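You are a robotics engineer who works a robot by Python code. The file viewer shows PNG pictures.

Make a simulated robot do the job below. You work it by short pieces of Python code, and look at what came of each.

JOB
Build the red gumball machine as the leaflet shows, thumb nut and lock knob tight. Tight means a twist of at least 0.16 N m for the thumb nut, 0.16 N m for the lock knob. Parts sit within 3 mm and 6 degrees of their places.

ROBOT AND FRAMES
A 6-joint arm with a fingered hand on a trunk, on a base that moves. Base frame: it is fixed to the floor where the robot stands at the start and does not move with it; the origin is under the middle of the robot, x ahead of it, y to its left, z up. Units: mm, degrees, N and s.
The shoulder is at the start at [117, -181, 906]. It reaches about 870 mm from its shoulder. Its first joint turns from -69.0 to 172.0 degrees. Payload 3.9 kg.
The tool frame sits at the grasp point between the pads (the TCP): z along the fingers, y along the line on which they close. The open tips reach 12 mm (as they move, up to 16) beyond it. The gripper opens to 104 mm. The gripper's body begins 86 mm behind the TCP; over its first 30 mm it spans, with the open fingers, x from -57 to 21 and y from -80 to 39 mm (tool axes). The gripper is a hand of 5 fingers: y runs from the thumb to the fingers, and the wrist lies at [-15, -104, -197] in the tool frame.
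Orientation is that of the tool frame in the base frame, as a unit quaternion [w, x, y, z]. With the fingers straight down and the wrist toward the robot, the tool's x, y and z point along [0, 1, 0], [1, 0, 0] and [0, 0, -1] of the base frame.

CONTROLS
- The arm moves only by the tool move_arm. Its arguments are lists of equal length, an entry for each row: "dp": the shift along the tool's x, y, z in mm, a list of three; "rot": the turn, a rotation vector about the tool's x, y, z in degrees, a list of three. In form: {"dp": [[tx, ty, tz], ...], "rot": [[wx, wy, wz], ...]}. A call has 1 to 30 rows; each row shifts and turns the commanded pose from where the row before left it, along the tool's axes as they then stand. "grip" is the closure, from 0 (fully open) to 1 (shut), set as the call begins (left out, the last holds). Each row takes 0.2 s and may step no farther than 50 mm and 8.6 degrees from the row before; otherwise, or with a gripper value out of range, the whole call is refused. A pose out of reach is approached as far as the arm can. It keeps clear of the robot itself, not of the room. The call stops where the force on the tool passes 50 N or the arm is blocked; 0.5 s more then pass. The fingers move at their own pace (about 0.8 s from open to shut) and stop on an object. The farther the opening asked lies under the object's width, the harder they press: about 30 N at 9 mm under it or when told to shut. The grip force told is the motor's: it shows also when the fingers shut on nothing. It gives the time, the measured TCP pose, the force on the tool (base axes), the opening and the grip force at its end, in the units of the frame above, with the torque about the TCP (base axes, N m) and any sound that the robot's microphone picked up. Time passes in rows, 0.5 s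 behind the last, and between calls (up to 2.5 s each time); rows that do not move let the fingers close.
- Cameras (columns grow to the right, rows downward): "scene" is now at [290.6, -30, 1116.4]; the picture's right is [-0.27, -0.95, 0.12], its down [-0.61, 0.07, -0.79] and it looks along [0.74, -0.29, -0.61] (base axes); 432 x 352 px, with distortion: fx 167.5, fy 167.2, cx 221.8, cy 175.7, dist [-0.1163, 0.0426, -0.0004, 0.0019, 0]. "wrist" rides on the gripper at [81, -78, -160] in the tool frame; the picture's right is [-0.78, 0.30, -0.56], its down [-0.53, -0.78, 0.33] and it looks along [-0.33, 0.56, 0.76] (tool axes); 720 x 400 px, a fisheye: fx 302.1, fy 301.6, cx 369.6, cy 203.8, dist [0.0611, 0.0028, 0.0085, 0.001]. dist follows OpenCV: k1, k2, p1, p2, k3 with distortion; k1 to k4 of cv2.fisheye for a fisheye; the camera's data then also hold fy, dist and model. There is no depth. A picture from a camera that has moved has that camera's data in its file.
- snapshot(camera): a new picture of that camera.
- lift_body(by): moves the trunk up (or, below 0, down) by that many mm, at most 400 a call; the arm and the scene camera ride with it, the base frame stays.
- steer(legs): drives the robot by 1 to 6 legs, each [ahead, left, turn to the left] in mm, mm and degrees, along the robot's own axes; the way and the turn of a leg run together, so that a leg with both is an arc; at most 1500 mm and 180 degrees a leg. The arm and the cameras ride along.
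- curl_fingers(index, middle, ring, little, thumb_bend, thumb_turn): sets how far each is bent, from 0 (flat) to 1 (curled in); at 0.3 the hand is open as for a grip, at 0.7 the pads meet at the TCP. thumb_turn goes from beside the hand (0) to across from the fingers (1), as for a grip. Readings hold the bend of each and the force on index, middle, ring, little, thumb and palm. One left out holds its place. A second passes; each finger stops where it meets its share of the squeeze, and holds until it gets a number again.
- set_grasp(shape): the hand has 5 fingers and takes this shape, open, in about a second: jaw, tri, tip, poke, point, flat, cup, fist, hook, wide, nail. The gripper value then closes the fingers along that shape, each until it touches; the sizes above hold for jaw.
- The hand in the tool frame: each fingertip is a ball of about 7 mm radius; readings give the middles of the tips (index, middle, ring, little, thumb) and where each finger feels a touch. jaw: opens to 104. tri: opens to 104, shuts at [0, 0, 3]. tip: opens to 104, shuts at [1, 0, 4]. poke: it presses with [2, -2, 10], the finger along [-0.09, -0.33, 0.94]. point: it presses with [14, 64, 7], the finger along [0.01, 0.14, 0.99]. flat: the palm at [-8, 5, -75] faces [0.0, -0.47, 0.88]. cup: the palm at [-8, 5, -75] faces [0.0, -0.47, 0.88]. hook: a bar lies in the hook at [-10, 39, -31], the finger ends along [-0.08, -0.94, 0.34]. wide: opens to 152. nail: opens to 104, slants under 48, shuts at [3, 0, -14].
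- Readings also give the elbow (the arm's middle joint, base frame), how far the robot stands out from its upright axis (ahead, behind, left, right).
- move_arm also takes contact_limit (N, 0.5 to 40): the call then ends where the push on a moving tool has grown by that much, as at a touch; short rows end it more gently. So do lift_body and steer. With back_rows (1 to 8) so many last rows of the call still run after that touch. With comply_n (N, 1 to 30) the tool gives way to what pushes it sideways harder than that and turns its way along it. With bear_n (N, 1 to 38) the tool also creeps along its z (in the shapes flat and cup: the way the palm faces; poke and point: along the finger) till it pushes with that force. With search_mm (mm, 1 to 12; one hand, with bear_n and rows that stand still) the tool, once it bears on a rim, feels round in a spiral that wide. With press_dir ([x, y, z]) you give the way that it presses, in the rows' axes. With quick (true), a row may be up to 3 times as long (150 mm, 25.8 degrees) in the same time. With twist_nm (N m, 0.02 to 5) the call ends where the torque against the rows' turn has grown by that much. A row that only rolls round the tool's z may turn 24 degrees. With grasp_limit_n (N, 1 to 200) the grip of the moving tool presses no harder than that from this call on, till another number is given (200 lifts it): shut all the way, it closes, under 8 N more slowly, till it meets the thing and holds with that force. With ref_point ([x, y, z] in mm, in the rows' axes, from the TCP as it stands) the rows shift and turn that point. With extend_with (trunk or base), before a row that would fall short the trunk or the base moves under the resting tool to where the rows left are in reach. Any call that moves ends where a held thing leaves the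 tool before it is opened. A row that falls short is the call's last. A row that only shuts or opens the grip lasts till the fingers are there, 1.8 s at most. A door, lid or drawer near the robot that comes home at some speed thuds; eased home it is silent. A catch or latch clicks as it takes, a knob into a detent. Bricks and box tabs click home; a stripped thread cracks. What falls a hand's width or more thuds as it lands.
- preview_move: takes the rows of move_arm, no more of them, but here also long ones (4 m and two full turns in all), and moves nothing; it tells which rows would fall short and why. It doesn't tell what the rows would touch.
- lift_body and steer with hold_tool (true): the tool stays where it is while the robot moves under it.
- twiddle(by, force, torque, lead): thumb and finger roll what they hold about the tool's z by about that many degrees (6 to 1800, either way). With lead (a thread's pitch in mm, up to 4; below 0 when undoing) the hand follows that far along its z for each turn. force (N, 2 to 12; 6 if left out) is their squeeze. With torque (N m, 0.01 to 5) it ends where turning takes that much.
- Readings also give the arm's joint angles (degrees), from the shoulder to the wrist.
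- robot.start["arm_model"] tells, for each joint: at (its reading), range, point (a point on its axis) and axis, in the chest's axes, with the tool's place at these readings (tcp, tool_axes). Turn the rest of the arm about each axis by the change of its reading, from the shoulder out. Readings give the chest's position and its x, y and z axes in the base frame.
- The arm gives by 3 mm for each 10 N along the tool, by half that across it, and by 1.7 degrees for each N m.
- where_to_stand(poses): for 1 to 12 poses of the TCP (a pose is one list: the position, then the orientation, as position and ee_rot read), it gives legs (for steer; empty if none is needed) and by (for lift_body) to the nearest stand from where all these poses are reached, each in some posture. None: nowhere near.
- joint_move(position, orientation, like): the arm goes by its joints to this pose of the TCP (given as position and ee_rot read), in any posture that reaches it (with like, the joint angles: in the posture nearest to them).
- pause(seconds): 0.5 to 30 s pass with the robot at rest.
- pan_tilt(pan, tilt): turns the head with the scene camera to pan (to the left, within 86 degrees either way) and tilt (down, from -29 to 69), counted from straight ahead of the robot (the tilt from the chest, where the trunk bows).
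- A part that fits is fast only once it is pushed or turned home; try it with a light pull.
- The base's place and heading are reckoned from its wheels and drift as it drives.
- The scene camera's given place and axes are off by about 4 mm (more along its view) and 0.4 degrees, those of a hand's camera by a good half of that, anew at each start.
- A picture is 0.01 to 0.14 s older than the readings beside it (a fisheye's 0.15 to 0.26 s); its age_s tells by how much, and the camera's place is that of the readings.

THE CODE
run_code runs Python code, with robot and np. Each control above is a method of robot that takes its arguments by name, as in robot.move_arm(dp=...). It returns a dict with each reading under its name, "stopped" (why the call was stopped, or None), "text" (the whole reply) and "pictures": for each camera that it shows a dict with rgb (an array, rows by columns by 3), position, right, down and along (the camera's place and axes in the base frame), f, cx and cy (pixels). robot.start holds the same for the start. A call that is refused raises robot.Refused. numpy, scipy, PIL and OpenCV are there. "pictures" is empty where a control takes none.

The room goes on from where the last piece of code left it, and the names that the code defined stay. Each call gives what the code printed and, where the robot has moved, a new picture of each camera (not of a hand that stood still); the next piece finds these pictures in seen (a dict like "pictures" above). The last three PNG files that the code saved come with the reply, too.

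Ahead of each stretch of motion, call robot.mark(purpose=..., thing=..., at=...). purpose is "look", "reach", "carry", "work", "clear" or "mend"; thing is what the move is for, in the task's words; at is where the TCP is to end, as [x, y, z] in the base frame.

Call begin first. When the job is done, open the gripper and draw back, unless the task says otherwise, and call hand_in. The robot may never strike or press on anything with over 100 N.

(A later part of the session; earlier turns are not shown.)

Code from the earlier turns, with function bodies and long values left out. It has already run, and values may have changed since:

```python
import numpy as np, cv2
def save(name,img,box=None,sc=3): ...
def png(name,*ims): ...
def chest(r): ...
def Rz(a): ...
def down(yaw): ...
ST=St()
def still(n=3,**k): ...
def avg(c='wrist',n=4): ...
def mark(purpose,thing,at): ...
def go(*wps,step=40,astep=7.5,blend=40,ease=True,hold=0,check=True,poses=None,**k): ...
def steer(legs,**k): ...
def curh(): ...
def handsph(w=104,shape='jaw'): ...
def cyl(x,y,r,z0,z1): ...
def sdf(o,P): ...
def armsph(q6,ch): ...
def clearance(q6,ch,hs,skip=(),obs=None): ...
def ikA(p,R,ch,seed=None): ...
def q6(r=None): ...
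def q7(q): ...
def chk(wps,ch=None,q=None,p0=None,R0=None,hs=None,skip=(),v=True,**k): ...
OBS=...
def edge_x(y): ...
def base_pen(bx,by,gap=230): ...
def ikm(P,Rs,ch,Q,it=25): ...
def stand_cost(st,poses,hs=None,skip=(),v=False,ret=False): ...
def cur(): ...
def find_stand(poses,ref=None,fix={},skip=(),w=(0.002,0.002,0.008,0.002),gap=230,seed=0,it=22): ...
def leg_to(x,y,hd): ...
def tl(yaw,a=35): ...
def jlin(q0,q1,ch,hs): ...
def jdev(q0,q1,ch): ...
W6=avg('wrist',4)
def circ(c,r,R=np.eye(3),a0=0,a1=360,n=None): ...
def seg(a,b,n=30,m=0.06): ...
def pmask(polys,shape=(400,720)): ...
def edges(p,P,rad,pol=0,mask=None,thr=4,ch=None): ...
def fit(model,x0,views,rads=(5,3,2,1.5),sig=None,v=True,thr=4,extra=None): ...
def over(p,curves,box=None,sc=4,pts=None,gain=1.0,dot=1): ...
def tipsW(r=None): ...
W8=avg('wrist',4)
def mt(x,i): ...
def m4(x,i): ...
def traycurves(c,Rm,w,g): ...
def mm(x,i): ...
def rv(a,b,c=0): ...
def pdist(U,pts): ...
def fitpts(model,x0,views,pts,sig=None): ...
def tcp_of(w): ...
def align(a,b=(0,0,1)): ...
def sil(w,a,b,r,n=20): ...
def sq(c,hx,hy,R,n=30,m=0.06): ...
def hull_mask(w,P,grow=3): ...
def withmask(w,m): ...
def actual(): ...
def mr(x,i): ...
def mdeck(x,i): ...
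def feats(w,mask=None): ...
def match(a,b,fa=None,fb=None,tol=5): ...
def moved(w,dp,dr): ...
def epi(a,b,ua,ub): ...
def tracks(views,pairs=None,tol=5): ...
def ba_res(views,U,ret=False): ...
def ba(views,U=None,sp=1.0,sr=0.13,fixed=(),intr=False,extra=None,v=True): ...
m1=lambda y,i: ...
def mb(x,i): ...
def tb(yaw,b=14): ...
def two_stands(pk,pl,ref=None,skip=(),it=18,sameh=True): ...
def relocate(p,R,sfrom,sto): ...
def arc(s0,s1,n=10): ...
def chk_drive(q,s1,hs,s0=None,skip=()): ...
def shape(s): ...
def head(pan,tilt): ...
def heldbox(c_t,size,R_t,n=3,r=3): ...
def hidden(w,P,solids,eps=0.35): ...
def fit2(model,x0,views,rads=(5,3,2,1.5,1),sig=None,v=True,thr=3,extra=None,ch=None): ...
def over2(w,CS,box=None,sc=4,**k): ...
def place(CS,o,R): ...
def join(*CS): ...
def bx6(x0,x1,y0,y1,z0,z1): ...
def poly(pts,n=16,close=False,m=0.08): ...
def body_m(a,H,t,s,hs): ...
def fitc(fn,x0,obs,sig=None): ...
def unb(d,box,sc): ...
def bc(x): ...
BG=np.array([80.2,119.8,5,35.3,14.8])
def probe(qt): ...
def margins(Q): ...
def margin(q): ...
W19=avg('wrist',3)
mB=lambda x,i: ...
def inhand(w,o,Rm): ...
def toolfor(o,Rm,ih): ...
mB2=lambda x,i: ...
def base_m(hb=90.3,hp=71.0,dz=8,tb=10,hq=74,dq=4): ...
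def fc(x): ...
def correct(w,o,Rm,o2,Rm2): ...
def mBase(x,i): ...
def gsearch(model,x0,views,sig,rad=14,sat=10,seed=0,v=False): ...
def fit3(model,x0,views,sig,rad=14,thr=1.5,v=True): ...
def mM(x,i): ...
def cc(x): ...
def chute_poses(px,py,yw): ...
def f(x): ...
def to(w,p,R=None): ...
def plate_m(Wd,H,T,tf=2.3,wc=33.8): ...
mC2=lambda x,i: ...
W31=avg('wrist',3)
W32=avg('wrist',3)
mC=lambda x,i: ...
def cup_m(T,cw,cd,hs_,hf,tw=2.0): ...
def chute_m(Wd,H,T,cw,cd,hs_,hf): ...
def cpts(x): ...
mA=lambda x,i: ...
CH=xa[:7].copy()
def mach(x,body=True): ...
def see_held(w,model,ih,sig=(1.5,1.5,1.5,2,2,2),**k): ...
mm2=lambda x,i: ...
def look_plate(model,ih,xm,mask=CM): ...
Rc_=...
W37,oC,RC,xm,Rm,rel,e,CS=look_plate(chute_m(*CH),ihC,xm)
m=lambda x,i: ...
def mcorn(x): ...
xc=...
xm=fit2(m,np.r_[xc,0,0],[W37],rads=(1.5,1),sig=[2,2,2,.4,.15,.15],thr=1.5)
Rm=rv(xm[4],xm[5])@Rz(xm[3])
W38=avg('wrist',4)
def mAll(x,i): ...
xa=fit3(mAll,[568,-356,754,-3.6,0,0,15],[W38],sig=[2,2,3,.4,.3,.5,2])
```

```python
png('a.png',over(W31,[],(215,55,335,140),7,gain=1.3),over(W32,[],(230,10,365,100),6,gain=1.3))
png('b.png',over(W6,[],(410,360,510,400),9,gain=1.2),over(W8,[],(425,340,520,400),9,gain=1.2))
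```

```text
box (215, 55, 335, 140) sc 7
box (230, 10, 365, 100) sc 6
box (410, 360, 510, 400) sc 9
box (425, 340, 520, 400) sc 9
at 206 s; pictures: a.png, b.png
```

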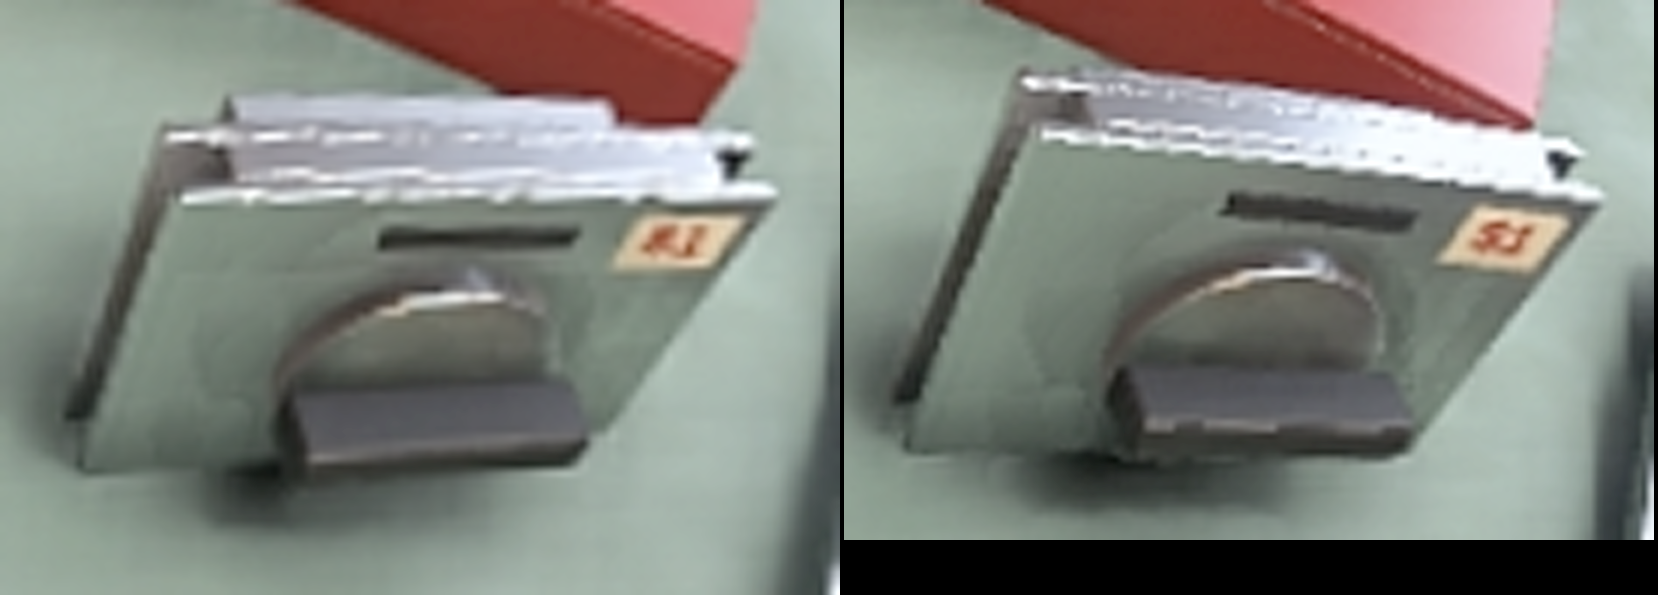

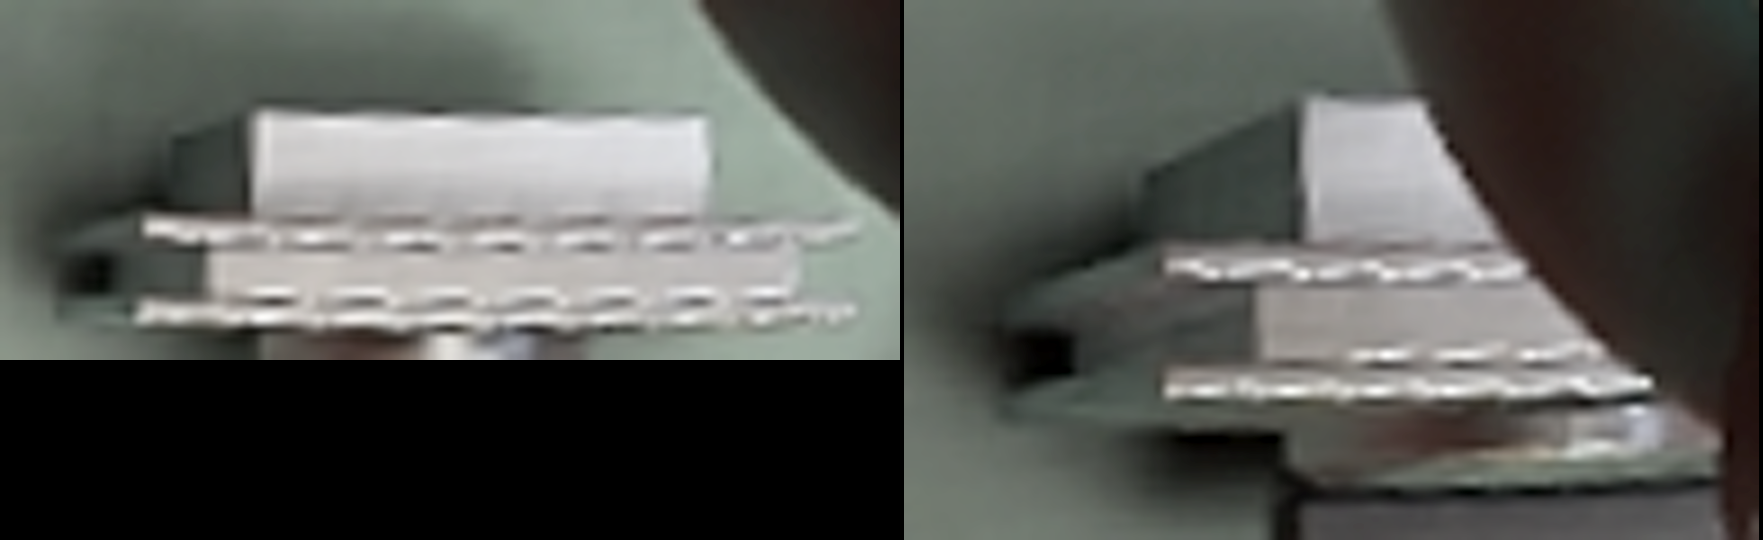

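```python
def kp(x):
    H,bw,bd,bh,hw,hd_,hz,dr,dz,dd=x[:10]; Wd,T=41.14,5.74
    L={'ftL':(-T,Wd,H),'ftR':(-T,-Wd,H),'btL':(T,Wd,H),'btR':(T,-Wd,H),'fbL':(-T,Wd,0),'bbL':(T,Wd,0),'xL':(T+bd,bw,bh),'xR':(T+bd,-bw,bh),'xbL':(T+bd,bw,0),
       'hL':(-T-hd_,hw,hz),'hR':(-T-hd_,-hw,hz),'h0L':(-T-dd,hw,hz),'h0R':(-T-dd,-hw,hz)}
    o={}
    for i in range(4):
        o.update({k+str(i):x[10+4*i:13+4*i]+Rz(x[13+4*i])@np.array(v) for k,v in L.items()})
    return o
def sfx(d,i): return {k+str(i):v for k,v in d.items()}
obs=[(W31,sfx(unb({'ftL':(180,205),'ftR':(780,198),'btL':(162,126),'btR':(755,133),'fbL':(80,470),'bbL':(62,412),'xL':(228,96),'xR':(612,103),'hL':(308,452),'hR':(590,432),'h0L':(293,393),'h0R':(568,380)},(215,55),7),0)),
(W32,sfx(unb({'ftL':(192,137),'ftR':(762,203),'btL':(174,72),'btR':(738,146),'fbL':(60,450),'hL':(298,426),'hR':(572,431),'h0L':(280,366),'h0R':(550,374)},(230,10),6),1)),
(W6,sfx(unb({'ftL':(135,326),'ftR':(858,322),'btL':(142,214),'btR':(860,216),'fbL':(55,322),'xL':(250,112),'xR':(710,117),'xbL':(168,137)},(410,360),9),2)),
(W8,sfx(unb({'ftL':(260,400),'btL':(260,243),'fbL':(95,412),'xL':(397,97),'xbL':(232,178)},(425,340),9),3))]
xk=fitc(kp,[60,27,14,50,21,16,30,20,26,5]+[730,35,740,20]*4,obs,sig=[9,9,9,19,9,9,9,.1,.1,3]+[20,20,2,10]*4)
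```

```text
corners x [ 58.21  27.62  12.59  49.35  20.56  16.43  27.11  20.    26.     6.91 715.07  37.12 741.4   26.96 714.02  37.02 741.62  26.67 716.21  38.81 743.29  26.71
 717.3   36.44 740.74  26.98] res 1.4
at 206 s; pictures: none, as the robot has not moved
```

```python
import inspect, os
import re
fs=sorted([f for f in os.listdir('.') if re.match(r'lib\d\d\.py',f)])
tot=''
for f in fs: tot+='##### '+f+'\n'+open(f).read()
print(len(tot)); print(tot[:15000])
```

```text
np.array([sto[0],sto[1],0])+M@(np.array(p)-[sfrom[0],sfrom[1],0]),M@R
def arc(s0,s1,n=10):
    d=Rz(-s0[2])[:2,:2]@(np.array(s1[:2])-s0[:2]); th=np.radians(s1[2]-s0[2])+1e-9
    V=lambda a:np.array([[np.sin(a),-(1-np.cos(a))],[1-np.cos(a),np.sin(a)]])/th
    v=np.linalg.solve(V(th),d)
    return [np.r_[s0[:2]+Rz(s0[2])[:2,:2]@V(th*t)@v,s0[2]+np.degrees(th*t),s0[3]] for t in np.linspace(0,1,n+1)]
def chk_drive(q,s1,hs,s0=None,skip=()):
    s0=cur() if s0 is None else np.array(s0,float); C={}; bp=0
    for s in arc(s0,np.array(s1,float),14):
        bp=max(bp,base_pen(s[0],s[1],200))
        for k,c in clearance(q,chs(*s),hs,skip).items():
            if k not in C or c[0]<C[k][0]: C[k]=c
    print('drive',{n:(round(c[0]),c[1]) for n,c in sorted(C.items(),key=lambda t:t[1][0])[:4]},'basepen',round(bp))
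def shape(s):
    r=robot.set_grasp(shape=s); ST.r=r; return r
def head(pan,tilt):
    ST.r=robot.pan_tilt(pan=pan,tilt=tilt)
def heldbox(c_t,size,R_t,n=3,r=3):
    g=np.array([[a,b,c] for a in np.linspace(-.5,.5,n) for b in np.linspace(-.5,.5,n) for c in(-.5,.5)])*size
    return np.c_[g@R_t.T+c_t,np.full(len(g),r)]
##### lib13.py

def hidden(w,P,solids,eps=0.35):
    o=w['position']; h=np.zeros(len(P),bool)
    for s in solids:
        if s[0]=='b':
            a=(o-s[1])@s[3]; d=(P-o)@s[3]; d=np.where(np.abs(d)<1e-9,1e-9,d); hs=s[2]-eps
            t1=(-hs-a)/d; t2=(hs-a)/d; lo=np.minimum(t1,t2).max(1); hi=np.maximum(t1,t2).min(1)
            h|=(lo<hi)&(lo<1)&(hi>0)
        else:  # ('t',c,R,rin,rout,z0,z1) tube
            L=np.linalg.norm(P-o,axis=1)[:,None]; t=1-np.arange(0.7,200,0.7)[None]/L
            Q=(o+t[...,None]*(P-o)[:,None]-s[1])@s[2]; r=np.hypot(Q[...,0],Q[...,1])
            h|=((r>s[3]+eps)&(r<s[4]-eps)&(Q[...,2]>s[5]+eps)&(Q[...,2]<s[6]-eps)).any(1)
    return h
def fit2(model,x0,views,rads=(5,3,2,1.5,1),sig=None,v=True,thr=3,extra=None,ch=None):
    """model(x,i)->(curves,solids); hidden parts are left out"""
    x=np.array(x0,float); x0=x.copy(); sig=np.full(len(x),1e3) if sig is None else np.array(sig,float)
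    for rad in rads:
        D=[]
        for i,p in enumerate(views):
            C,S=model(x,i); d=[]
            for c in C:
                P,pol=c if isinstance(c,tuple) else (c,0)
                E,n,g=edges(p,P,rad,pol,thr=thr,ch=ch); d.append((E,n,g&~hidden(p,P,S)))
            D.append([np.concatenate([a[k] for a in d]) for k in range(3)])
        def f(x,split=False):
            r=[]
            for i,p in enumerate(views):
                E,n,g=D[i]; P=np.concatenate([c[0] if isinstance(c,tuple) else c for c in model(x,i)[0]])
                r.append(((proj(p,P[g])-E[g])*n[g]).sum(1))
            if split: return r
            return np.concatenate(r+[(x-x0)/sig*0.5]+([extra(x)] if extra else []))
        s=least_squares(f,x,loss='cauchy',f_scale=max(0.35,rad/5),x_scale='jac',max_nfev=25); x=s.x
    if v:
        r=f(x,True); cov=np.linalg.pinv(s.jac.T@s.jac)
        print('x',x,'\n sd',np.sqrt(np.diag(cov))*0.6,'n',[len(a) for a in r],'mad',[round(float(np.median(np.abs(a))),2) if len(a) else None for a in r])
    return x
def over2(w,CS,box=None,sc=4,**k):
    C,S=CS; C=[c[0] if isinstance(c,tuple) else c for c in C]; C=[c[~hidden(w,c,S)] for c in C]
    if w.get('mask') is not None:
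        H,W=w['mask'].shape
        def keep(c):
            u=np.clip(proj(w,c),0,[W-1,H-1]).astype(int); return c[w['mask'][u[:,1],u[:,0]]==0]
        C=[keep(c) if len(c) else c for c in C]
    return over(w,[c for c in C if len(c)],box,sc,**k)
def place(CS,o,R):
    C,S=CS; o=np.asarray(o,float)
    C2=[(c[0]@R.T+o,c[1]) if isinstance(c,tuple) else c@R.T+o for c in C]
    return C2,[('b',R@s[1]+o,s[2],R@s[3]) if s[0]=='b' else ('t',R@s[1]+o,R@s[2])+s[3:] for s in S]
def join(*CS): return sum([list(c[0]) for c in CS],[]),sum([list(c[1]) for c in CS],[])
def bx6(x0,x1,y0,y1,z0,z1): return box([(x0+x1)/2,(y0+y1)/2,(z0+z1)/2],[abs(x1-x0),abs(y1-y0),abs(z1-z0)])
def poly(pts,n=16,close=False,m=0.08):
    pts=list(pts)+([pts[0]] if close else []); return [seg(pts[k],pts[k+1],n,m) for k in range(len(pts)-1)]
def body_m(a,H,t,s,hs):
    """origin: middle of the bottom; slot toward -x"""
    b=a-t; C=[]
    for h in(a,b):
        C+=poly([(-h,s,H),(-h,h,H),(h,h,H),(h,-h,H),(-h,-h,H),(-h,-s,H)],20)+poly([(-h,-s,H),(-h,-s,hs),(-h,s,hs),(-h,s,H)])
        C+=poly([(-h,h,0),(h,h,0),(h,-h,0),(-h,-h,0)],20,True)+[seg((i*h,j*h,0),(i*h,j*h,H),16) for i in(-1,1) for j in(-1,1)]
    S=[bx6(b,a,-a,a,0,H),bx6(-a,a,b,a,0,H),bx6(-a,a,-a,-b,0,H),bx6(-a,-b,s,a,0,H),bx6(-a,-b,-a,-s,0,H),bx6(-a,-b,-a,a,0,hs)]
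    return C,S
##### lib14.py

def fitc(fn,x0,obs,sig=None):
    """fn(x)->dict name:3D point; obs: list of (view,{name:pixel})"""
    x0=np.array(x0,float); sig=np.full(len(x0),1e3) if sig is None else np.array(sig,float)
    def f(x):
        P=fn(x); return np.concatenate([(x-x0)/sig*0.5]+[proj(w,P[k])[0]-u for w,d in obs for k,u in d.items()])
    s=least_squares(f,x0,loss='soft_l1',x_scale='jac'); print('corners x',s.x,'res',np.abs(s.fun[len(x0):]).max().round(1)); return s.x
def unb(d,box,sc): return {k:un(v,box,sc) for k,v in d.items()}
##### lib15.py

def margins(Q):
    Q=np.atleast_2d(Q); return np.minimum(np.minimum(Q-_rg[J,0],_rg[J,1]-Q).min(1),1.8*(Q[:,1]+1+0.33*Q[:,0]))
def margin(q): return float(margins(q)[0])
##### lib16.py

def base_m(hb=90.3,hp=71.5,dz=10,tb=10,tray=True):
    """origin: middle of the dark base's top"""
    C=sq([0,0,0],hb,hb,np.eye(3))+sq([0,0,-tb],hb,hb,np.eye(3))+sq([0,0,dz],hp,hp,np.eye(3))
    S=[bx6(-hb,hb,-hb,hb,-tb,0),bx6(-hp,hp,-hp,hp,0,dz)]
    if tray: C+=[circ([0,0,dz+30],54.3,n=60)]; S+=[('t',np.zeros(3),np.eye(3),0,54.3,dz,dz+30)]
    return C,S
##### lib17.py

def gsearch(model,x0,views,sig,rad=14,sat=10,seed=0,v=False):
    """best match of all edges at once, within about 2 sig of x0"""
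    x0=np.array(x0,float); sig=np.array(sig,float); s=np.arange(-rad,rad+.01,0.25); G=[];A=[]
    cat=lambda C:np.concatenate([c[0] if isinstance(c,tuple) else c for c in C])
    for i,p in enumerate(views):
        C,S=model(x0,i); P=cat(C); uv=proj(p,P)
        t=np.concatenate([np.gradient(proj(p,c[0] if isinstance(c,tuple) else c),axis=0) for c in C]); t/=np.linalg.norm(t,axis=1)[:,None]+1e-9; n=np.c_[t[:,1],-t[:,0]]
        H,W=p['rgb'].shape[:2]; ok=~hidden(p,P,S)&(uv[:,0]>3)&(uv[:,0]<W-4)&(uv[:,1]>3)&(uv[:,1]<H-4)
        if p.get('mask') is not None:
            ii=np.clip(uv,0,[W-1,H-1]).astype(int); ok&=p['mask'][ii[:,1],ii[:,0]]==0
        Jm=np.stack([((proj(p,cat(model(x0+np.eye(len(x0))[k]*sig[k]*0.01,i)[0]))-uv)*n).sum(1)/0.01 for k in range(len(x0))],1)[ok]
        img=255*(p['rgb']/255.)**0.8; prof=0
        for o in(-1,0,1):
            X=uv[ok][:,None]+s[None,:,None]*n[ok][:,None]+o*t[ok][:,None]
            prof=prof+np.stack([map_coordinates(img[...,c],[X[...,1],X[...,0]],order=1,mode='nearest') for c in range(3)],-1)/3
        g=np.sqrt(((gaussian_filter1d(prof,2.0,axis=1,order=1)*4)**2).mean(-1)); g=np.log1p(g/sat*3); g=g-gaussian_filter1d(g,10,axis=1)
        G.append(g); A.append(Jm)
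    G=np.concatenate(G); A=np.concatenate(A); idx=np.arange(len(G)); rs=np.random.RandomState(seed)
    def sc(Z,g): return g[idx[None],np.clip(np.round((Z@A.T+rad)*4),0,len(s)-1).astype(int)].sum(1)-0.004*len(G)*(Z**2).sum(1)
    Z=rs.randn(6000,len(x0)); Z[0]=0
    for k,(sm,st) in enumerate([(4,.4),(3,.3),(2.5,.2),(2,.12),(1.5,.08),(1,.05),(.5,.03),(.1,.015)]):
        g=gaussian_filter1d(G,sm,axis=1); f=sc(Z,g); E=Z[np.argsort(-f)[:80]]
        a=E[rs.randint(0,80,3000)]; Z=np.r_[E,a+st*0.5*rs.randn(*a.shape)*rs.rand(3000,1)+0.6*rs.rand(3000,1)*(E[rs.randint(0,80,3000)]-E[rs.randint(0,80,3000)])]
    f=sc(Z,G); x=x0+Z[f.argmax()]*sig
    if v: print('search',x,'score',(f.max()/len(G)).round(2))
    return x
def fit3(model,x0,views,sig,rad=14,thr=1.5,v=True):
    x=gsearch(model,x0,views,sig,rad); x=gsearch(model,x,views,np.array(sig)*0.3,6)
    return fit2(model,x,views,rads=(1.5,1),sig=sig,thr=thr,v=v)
at 206 s; pictures: none, as the robot has not moved
```

```python
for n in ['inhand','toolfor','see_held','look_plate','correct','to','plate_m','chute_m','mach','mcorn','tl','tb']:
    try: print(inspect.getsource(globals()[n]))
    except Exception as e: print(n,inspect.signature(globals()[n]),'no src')
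print({k:v[1].round() for k,v in OBS.items()})
S=avg('scene',3); W=avg('wrist',3); save(S,'s.png',sc=3); save(W,'w.png',sc=2)
print(ST.r['text'])
```

```text
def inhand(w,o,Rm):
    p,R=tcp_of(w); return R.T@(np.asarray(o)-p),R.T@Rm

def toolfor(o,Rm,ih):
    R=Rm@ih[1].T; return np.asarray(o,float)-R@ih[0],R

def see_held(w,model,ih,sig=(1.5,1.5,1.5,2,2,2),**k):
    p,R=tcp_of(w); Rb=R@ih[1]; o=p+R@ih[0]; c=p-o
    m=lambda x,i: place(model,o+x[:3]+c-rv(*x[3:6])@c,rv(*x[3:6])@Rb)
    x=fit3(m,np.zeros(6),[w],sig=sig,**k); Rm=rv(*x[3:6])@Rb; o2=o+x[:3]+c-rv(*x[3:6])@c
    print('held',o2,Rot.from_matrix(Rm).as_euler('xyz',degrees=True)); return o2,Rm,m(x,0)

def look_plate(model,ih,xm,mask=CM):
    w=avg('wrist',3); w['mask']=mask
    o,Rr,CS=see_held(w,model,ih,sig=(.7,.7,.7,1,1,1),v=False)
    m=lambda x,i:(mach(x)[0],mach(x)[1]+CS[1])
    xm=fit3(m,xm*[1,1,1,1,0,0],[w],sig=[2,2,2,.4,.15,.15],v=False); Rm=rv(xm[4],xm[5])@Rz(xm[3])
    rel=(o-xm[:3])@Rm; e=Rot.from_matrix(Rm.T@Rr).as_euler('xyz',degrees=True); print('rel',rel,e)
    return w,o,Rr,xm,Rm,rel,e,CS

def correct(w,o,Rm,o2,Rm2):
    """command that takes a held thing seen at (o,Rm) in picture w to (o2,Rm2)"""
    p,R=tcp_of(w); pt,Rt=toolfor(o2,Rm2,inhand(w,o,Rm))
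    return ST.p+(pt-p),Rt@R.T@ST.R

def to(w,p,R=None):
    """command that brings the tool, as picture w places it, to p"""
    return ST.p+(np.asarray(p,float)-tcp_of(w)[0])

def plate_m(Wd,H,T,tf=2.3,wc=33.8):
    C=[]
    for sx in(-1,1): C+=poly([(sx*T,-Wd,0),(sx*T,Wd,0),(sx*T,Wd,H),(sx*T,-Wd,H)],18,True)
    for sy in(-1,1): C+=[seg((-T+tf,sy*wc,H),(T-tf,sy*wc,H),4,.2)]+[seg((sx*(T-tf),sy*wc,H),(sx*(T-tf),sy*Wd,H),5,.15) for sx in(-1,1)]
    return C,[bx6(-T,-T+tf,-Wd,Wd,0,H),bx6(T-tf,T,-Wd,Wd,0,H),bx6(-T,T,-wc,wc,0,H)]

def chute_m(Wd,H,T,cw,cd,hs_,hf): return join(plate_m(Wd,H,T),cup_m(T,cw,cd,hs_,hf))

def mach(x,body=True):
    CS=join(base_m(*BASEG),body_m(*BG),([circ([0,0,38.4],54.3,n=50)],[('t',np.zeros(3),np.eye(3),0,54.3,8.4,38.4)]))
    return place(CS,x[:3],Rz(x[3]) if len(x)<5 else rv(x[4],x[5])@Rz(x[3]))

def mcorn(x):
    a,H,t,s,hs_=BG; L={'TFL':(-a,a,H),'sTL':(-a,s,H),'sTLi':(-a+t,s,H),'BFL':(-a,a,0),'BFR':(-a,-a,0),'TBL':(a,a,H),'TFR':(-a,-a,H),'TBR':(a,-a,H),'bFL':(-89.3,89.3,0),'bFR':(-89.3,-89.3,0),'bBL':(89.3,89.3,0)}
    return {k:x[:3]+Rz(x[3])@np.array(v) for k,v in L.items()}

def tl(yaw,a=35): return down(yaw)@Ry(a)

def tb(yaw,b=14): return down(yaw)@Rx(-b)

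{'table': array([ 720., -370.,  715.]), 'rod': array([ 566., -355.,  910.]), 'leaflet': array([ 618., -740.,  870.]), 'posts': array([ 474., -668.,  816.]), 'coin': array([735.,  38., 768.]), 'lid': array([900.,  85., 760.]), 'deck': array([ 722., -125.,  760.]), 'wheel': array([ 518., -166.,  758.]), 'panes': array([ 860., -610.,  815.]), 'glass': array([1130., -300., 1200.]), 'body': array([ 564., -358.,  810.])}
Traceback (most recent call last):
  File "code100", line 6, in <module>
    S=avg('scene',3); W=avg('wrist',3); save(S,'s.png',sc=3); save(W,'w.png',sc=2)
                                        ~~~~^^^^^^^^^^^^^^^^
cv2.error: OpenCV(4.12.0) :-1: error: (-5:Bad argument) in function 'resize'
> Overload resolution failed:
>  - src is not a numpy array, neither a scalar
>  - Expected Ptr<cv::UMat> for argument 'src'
at 206 s; pictures: none, as the robot has not moved
```

```python
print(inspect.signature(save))
save('s.png',S,sc=3); save('w.png',W,sc=2)
print(ST.r['text'])
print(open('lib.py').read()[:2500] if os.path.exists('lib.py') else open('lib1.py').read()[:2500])
```

```text
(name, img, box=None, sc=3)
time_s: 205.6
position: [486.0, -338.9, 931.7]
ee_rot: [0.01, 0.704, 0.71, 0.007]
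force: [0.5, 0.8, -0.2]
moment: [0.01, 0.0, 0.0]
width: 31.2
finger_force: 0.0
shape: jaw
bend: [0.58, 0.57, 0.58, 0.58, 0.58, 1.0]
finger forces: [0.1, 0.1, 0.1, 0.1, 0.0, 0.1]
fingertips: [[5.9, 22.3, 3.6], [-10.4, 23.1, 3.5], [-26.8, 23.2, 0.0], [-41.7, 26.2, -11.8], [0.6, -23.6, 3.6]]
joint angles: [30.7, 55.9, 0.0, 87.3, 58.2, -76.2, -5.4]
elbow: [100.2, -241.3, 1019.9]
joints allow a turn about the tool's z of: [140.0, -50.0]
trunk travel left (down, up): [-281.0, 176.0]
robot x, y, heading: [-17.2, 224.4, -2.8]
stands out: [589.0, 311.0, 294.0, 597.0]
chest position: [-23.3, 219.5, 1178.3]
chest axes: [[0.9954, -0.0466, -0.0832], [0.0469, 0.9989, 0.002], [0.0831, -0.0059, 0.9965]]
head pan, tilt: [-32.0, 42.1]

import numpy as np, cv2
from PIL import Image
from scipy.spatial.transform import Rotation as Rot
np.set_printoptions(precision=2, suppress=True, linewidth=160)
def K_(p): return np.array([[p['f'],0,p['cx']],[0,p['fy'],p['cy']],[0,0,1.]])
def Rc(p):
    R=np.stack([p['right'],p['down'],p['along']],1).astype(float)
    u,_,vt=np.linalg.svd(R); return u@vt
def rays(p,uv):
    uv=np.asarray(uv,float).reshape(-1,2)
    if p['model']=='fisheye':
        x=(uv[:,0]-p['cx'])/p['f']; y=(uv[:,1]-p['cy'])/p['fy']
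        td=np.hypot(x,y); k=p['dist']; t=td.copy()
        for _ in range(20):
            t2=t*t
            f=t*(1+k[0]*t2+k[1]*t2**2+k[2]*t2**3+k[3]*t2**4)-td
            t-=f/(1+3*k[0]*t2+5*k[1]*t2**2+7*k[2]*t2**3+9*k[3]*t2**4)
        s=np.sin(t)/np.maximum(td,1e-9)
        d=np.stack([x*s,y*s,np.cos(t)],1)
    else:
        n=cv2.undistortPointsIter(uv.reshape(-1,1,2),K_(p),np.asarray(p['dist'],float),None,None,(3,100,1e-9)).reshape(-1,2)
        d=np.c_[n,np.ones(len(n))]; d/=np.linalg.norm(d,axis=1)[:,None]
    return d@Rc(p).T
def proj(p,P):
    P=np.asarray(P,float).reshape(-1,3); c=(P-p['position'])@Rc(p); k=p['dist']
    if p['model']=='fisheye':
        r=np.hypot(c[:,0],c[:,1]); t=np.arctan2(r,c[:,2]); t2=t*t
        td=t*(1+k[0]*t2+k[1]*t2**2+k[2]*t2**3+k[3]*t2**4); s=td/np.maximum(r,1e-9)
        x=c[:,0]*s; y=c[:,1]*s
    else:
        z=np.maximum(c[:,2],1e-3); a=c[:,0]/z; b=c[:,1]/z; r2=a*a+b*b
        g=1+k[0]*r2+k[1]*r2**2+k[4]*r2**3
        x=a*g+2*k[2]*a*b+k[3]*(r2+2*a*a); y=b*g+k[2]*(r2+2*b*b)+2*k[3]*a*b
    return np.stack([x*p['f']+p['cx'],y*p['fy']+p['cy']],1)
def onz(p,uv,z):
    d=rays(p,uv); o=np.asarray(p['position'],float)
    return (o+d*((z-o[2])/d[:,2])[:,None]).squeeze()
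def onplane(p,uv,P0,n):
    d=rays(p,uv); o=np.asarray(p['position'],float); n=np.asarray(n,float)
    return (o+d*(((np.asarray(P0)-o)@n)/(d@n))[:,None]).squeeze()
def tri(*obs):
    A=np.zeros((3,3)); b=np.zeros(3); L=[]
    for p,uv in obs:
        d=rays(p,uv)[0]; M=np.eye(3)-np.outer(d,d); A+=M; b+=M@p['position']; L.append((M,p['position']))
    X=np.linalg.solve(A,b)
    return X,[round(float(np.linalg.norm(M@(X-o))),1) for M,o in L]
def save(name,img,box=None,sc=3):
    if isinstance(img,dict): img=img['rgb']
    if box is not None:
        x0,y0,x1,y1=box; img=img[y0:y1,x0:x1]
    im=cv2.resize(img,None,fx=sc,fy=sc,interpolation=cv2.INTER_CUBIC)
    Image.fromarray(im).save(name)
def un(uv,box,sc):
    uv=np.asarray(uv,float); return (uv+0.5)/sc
at 206 s; pictures: s.png, w.png
```

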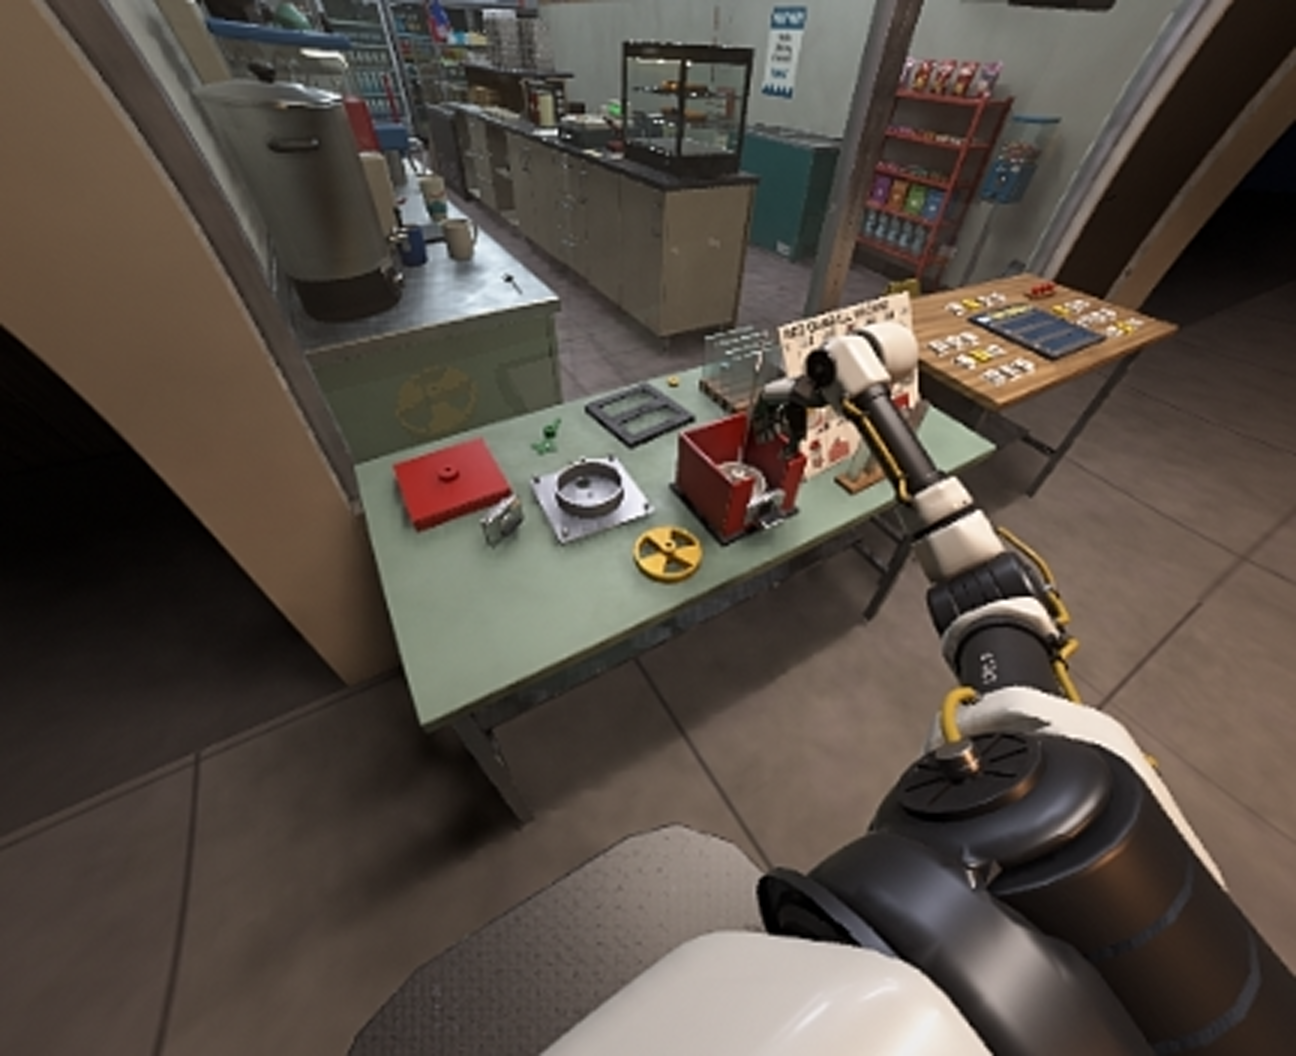

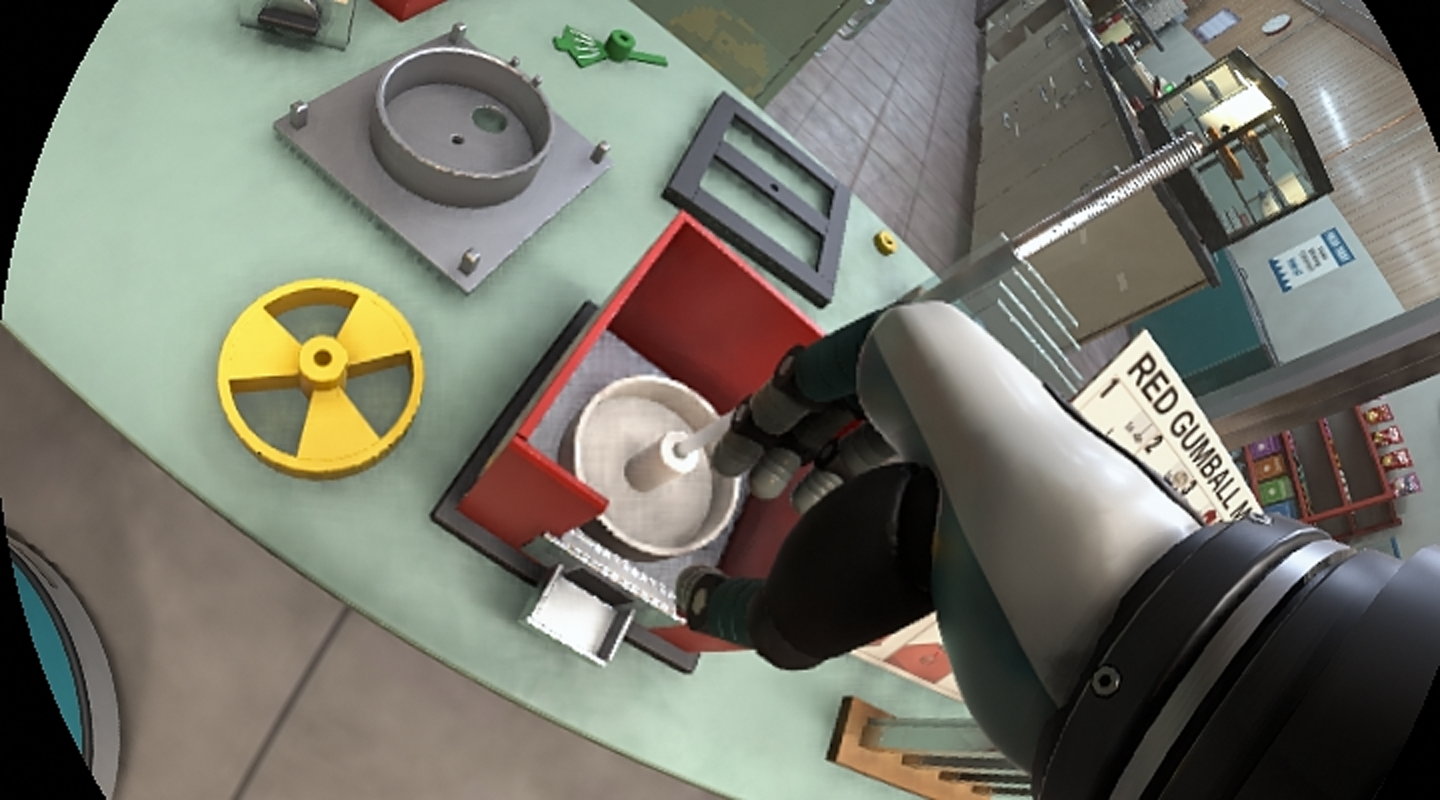

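```python
cp=np.array([715.5,37.3,741]); cy_=26.8
g=cp+[0,0,43]
ch=chest(ST.r)
for b in(0,10,20,30):
    R=tb(cy_,b)
    print(b,end=' '); chk([(g+[-10,-5,110],R),(g,R)],hs=handsph(55),skip=('coin',))
for h in(150,100,50):
    print(h, stand_cost([-17,224,-2.8,h],[(g,down(cy_)),(g+[0,0,100],down(cy_)),(np.array([490,-351,860.]),down(-3.6)),(np.array([490,-351,930.]),down(-3.6))],skip=('coin','body','rod'),v=True))
poses=[(g,down(cy_)),(g+[0,0,100],down(cy_)),(np.array([490,-351,860.]),down(-3.6)),(np.array([490,-351,930.]),down(-3.6))]
s=find_stand(poses,skip=('coin',),fix={3:230})
print(s, stand_cost(s,poses,skip=('coin',)))
```

```text
0 err 104.0 sv 22 margin 8 dq 11 q [ 75.  -2.  10.  20. -48. -36.] {'rod': (13, 31), 'table': (37, 25), 'lid': (41, 33), 'deck': (43, 37)}
10 err 0.0 sv 37 margin 22 dq 9 q [ 60.  -1.  35.  27. -51. -38.] {'rod': (14, 31), 'table': (29, 37), 'lid': (35, 29), 'deck': (42, 36)}
20 err 0.0 sv 53 margin 24 dq 8 q [ 52.   1.  48.  36. -48. -43.] {'rod': (14, 31), 'table': (23, 37), 'deck': (38, 35), 'lid': (38, 29)}
30 err 0.0 sv 53 margin 26 dq 8 q [ 47.   3.  54.  48. -42. -51.] {'rod': (14, 31), 'table': (18, 37), 'deck': (32, 35), 'body': (42, 37)}
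stand [-17. 224.  -3. 150.] err 0.0 sv 39 margin 20 armcl 99
[[ 68.  -3.  54.  15. -77. -27.]
 [ 76.  -3.  58.  15. -88. -23.]
 [ 32.  65.  91.  64. -74.   2.]
 [ 44.  64.  90.  63. -86.   1.]]
150 1.6369640666670722
stand [-17. 224.  -3. 100.] err 0.0 sv 20 margin 18 armcl 91
[[ 72.  -3.  65.  15. -88. -24.]
 [ 82.  -3.  65.  15. -97. -21.]
 [  8. 103.  96.  97. -44.   9.]
 [ 10. 113.  92. 111. -46.   4.]]
100 13.479156317652393
stand [-17. 224.  -3.  50.] err 0.0 sv 9 margin 10 armcl 49
[[  79.   -3.   73.   15.  -97.  -21.]
 [  91.   -3.   68.   16. -105.  -18.]
 [  42.   84.   97.   81.  -75.    8.]
 [  21.  116.   91.  115.  -54.    2.]]
50 15.896716443154482
stand [ 38. 242.  -8. 230.] err 0.0 sv 55 margin 16 armcl 99
[[ 57.  -6.  44.  16. -65. -34.]
 [ 60.  -7.  57.  14. -80. -29.]
 [ 27.  50.  83.  55. -72. -10.]
 [ 33.  54.  87.  57. -79.  -7.]]
[ 38.24 242.02  -8.3  230.  ] 1.6343506426267777e-13
at 206 s; pictures: none, as the robot has not moved
```

```python
sC=np.array([38,242,-8.3,230])
pre=g+Rz(cy_)@np.array([-4,0,95]); Rg=down(cy_)
p1,R1=relocate(pre,Rg,sC,cur()); print(p1)
wps=[(np.array([490,-200,935.]),down(12)),(p1,R1)]
c=chk(wps,hs=handsph(62)); chk_drive(c['q'],sC,handsph(62))
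if c['err']<0.5 and c['cl']>15:
    mark('reach','coin plate',pre)
    go(*wps,grip=0.40,grasp_limit_n=20)
    Wa=avg('wrist',3)
    steer([leg_to(*sC[:3])])
    Wb=avg('wrist',3); save('a.png',Wa,sc=2); save('b.png',Wb,sc=2)
```

```text
[673.42  83.44 879.  ]
err 0.0 sv 53 margin 16 dq 9 q [ 59.  -7.  58.  14. -80. -29.] {'rod': (19, 31), 'body': (52, 25), 'coin': (75, 25), 'deck': (110, 25)}
drive {'coin': (74, 25), 'lid': (101, 25), 'deck': (104, 37), 'table': (130, 25)} basepen 0
t 208.8 stop None | p [674.8  81.9 876.9] err [ 1.38 -1.54 -2.1 ] rerr [-0.05  0.16 -0.04] | F [0.1, -0.3, 0.3] M [-0.01, -0.01, 0.0] | w 61.6 gf 0.1 [0.0, 0.0, 0.1, 0.1, 0.1, 0.0] | q [58.8, -6.9, 0.0, 58.0, 14.0, -80.0, -28.9]
   > joints allow a turn about the tool's z of: [100.0, -30.0]
t 210.4 stop None | p [710.   33.8 877.9] err [0. 0. 0.] rerr [0. 0. 0.] | F [0.0, -0.2, 0.2] M [-0.01, -0.01, -0.02] | w 61.6 gf 0.2 [0.0, 0.0, 0.0, 0.0, 0.0, 0.0] | q [58.9, -6.9, 0.0, 58.0, 14.1, -79.9, -28.9]
   base [37.8, 237.4, -8.1] chest [30.4, 238.5, 1179.2] out [769.0, 318.0, 297.0, 297.0]
at 210 s; pictures: scene, wrist, a.png, b.png
```

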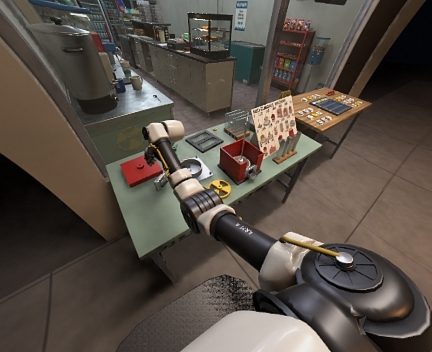

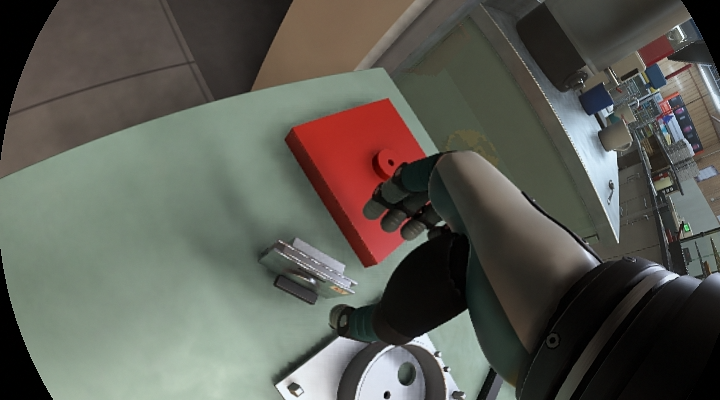

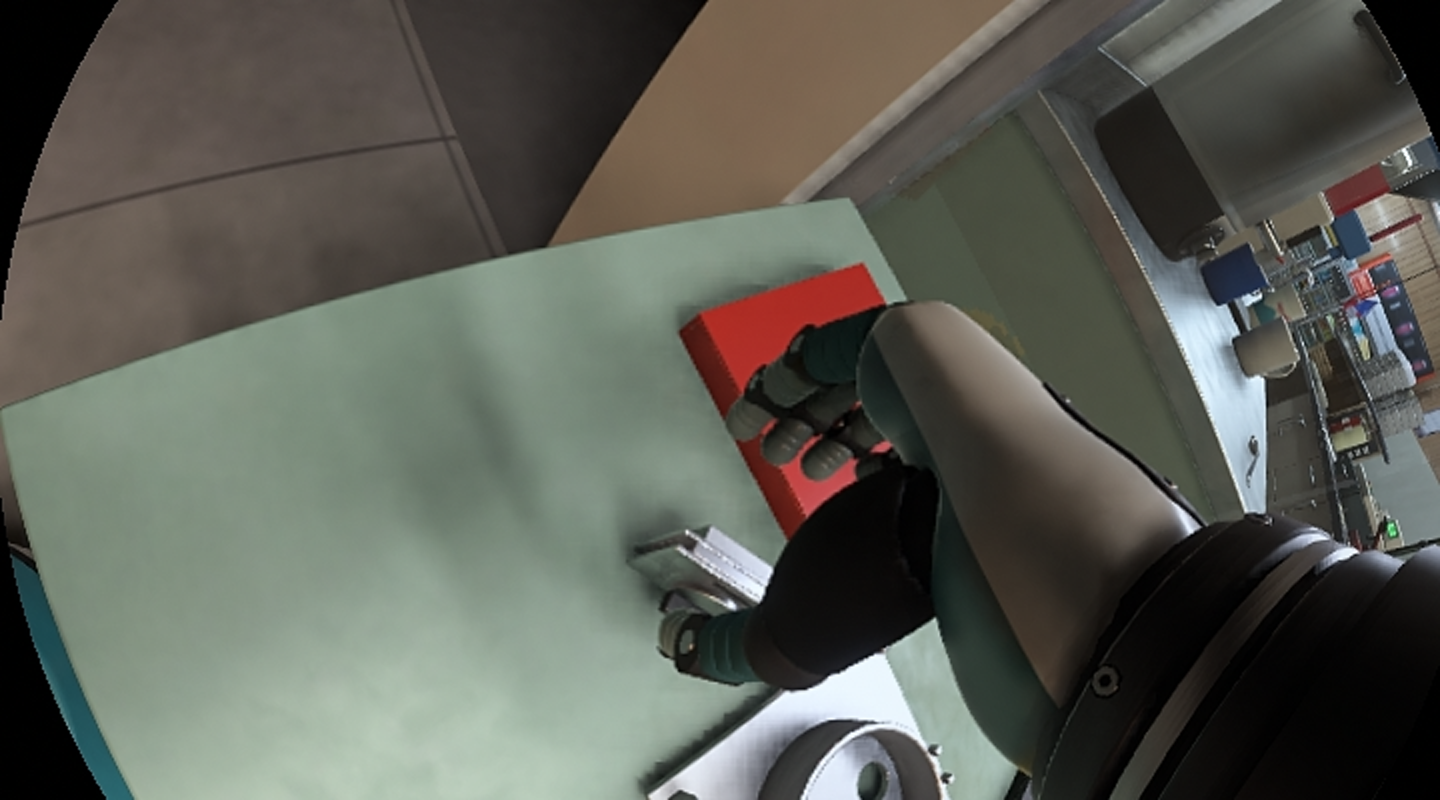

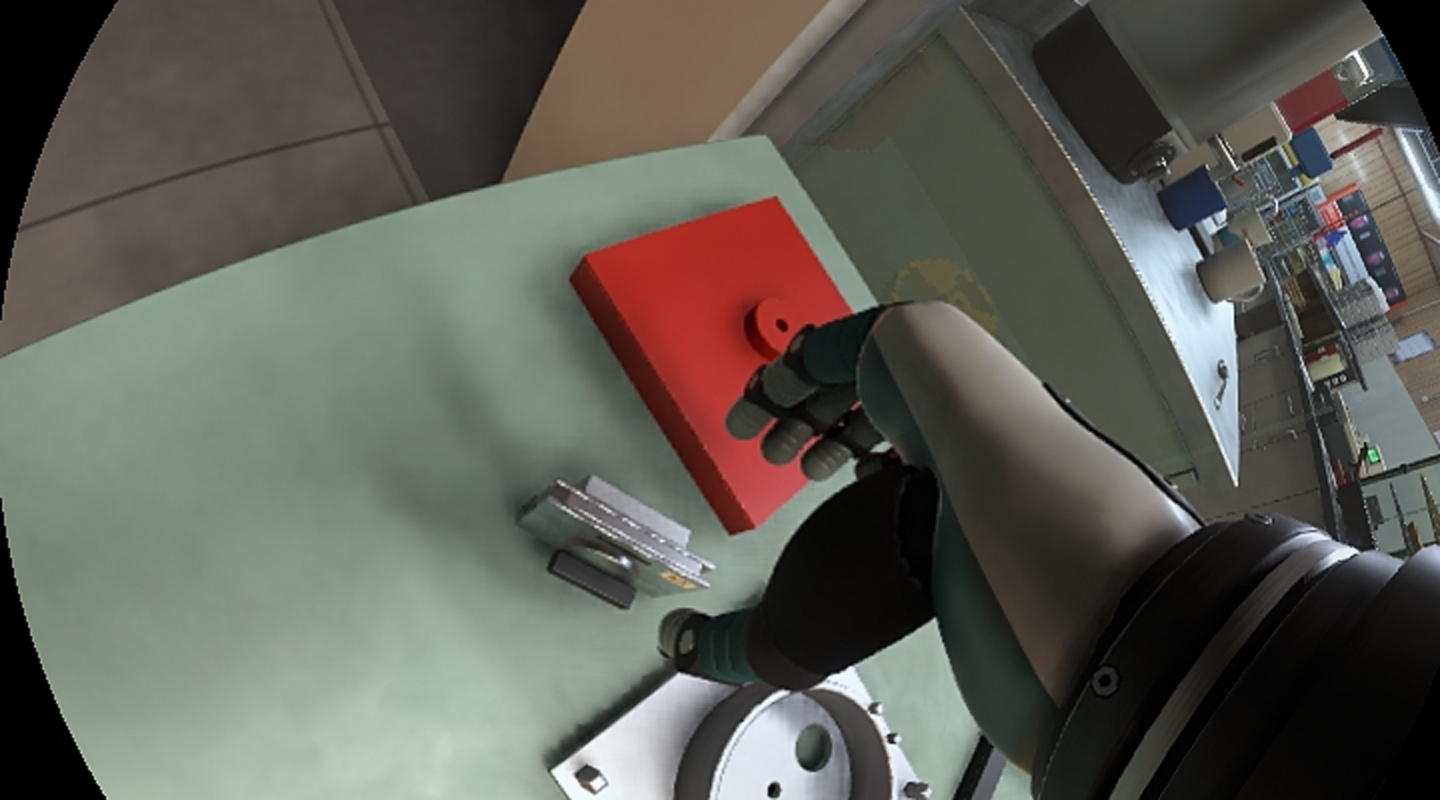

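```python
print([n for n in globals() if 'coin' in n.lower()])
def coin_m2(Wd=41.14,H=58.2,T=5.74,bw=27.6,bd=12.6,bh=49.4,hw=20.6,hp=16.4,hz=27.,hx=8.):
    C,S=plate_m(Wd,H,T)
    C=C+poly([(T,bw,bh),(T+bd,bw,bh),(T+bd,-bw,bh),(T,-bw,bh)],12)
    C+=poly([(-T-hp,hw,hz),(-T-hp,-hw,hz),(-T-hx,-hw,hz),(-T-hx,hw,hz)],10,True)
    return C,S+[bx6(T,T+bd,-bw,bw,5,bh),bx6(-T-hp,-T-hx,-hw,hw,hz-7,hz)]
M60=pmask([[(326,312),(334,302),(372,303),(376,280),(390,258),(410,243),(400,240),(378,232),(360,210),(374,185),(398,165),(440,150),(470,148),(530,195),(600,255),(720,280),(720,400),(510,400),(480,370),(465,320),(400,348),(350,343),(330,333)]])
Wa['mask']=M60; Wb['mask']=M60
m=lambda x,i: place(coin_m2(),x[:3],Rz(x[3]))
xc=fit3(m,[715.5,37.3,741,26.8],[Wb],sig=[4,4,3,1.5])
png('a.png',over2(Wb,m(xc,0),(245,225,375,320),7),cv2.resize(Wb['rgb'][225:320,245:375],None,fx=7,fy=7,interpolation=cv2.INTER_CUBIC))
```

```text
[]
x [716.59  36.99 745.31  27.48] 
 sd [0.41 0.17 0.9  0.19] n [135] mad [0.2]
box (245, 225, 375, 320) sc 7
at 210 s; pictures: a.png
```

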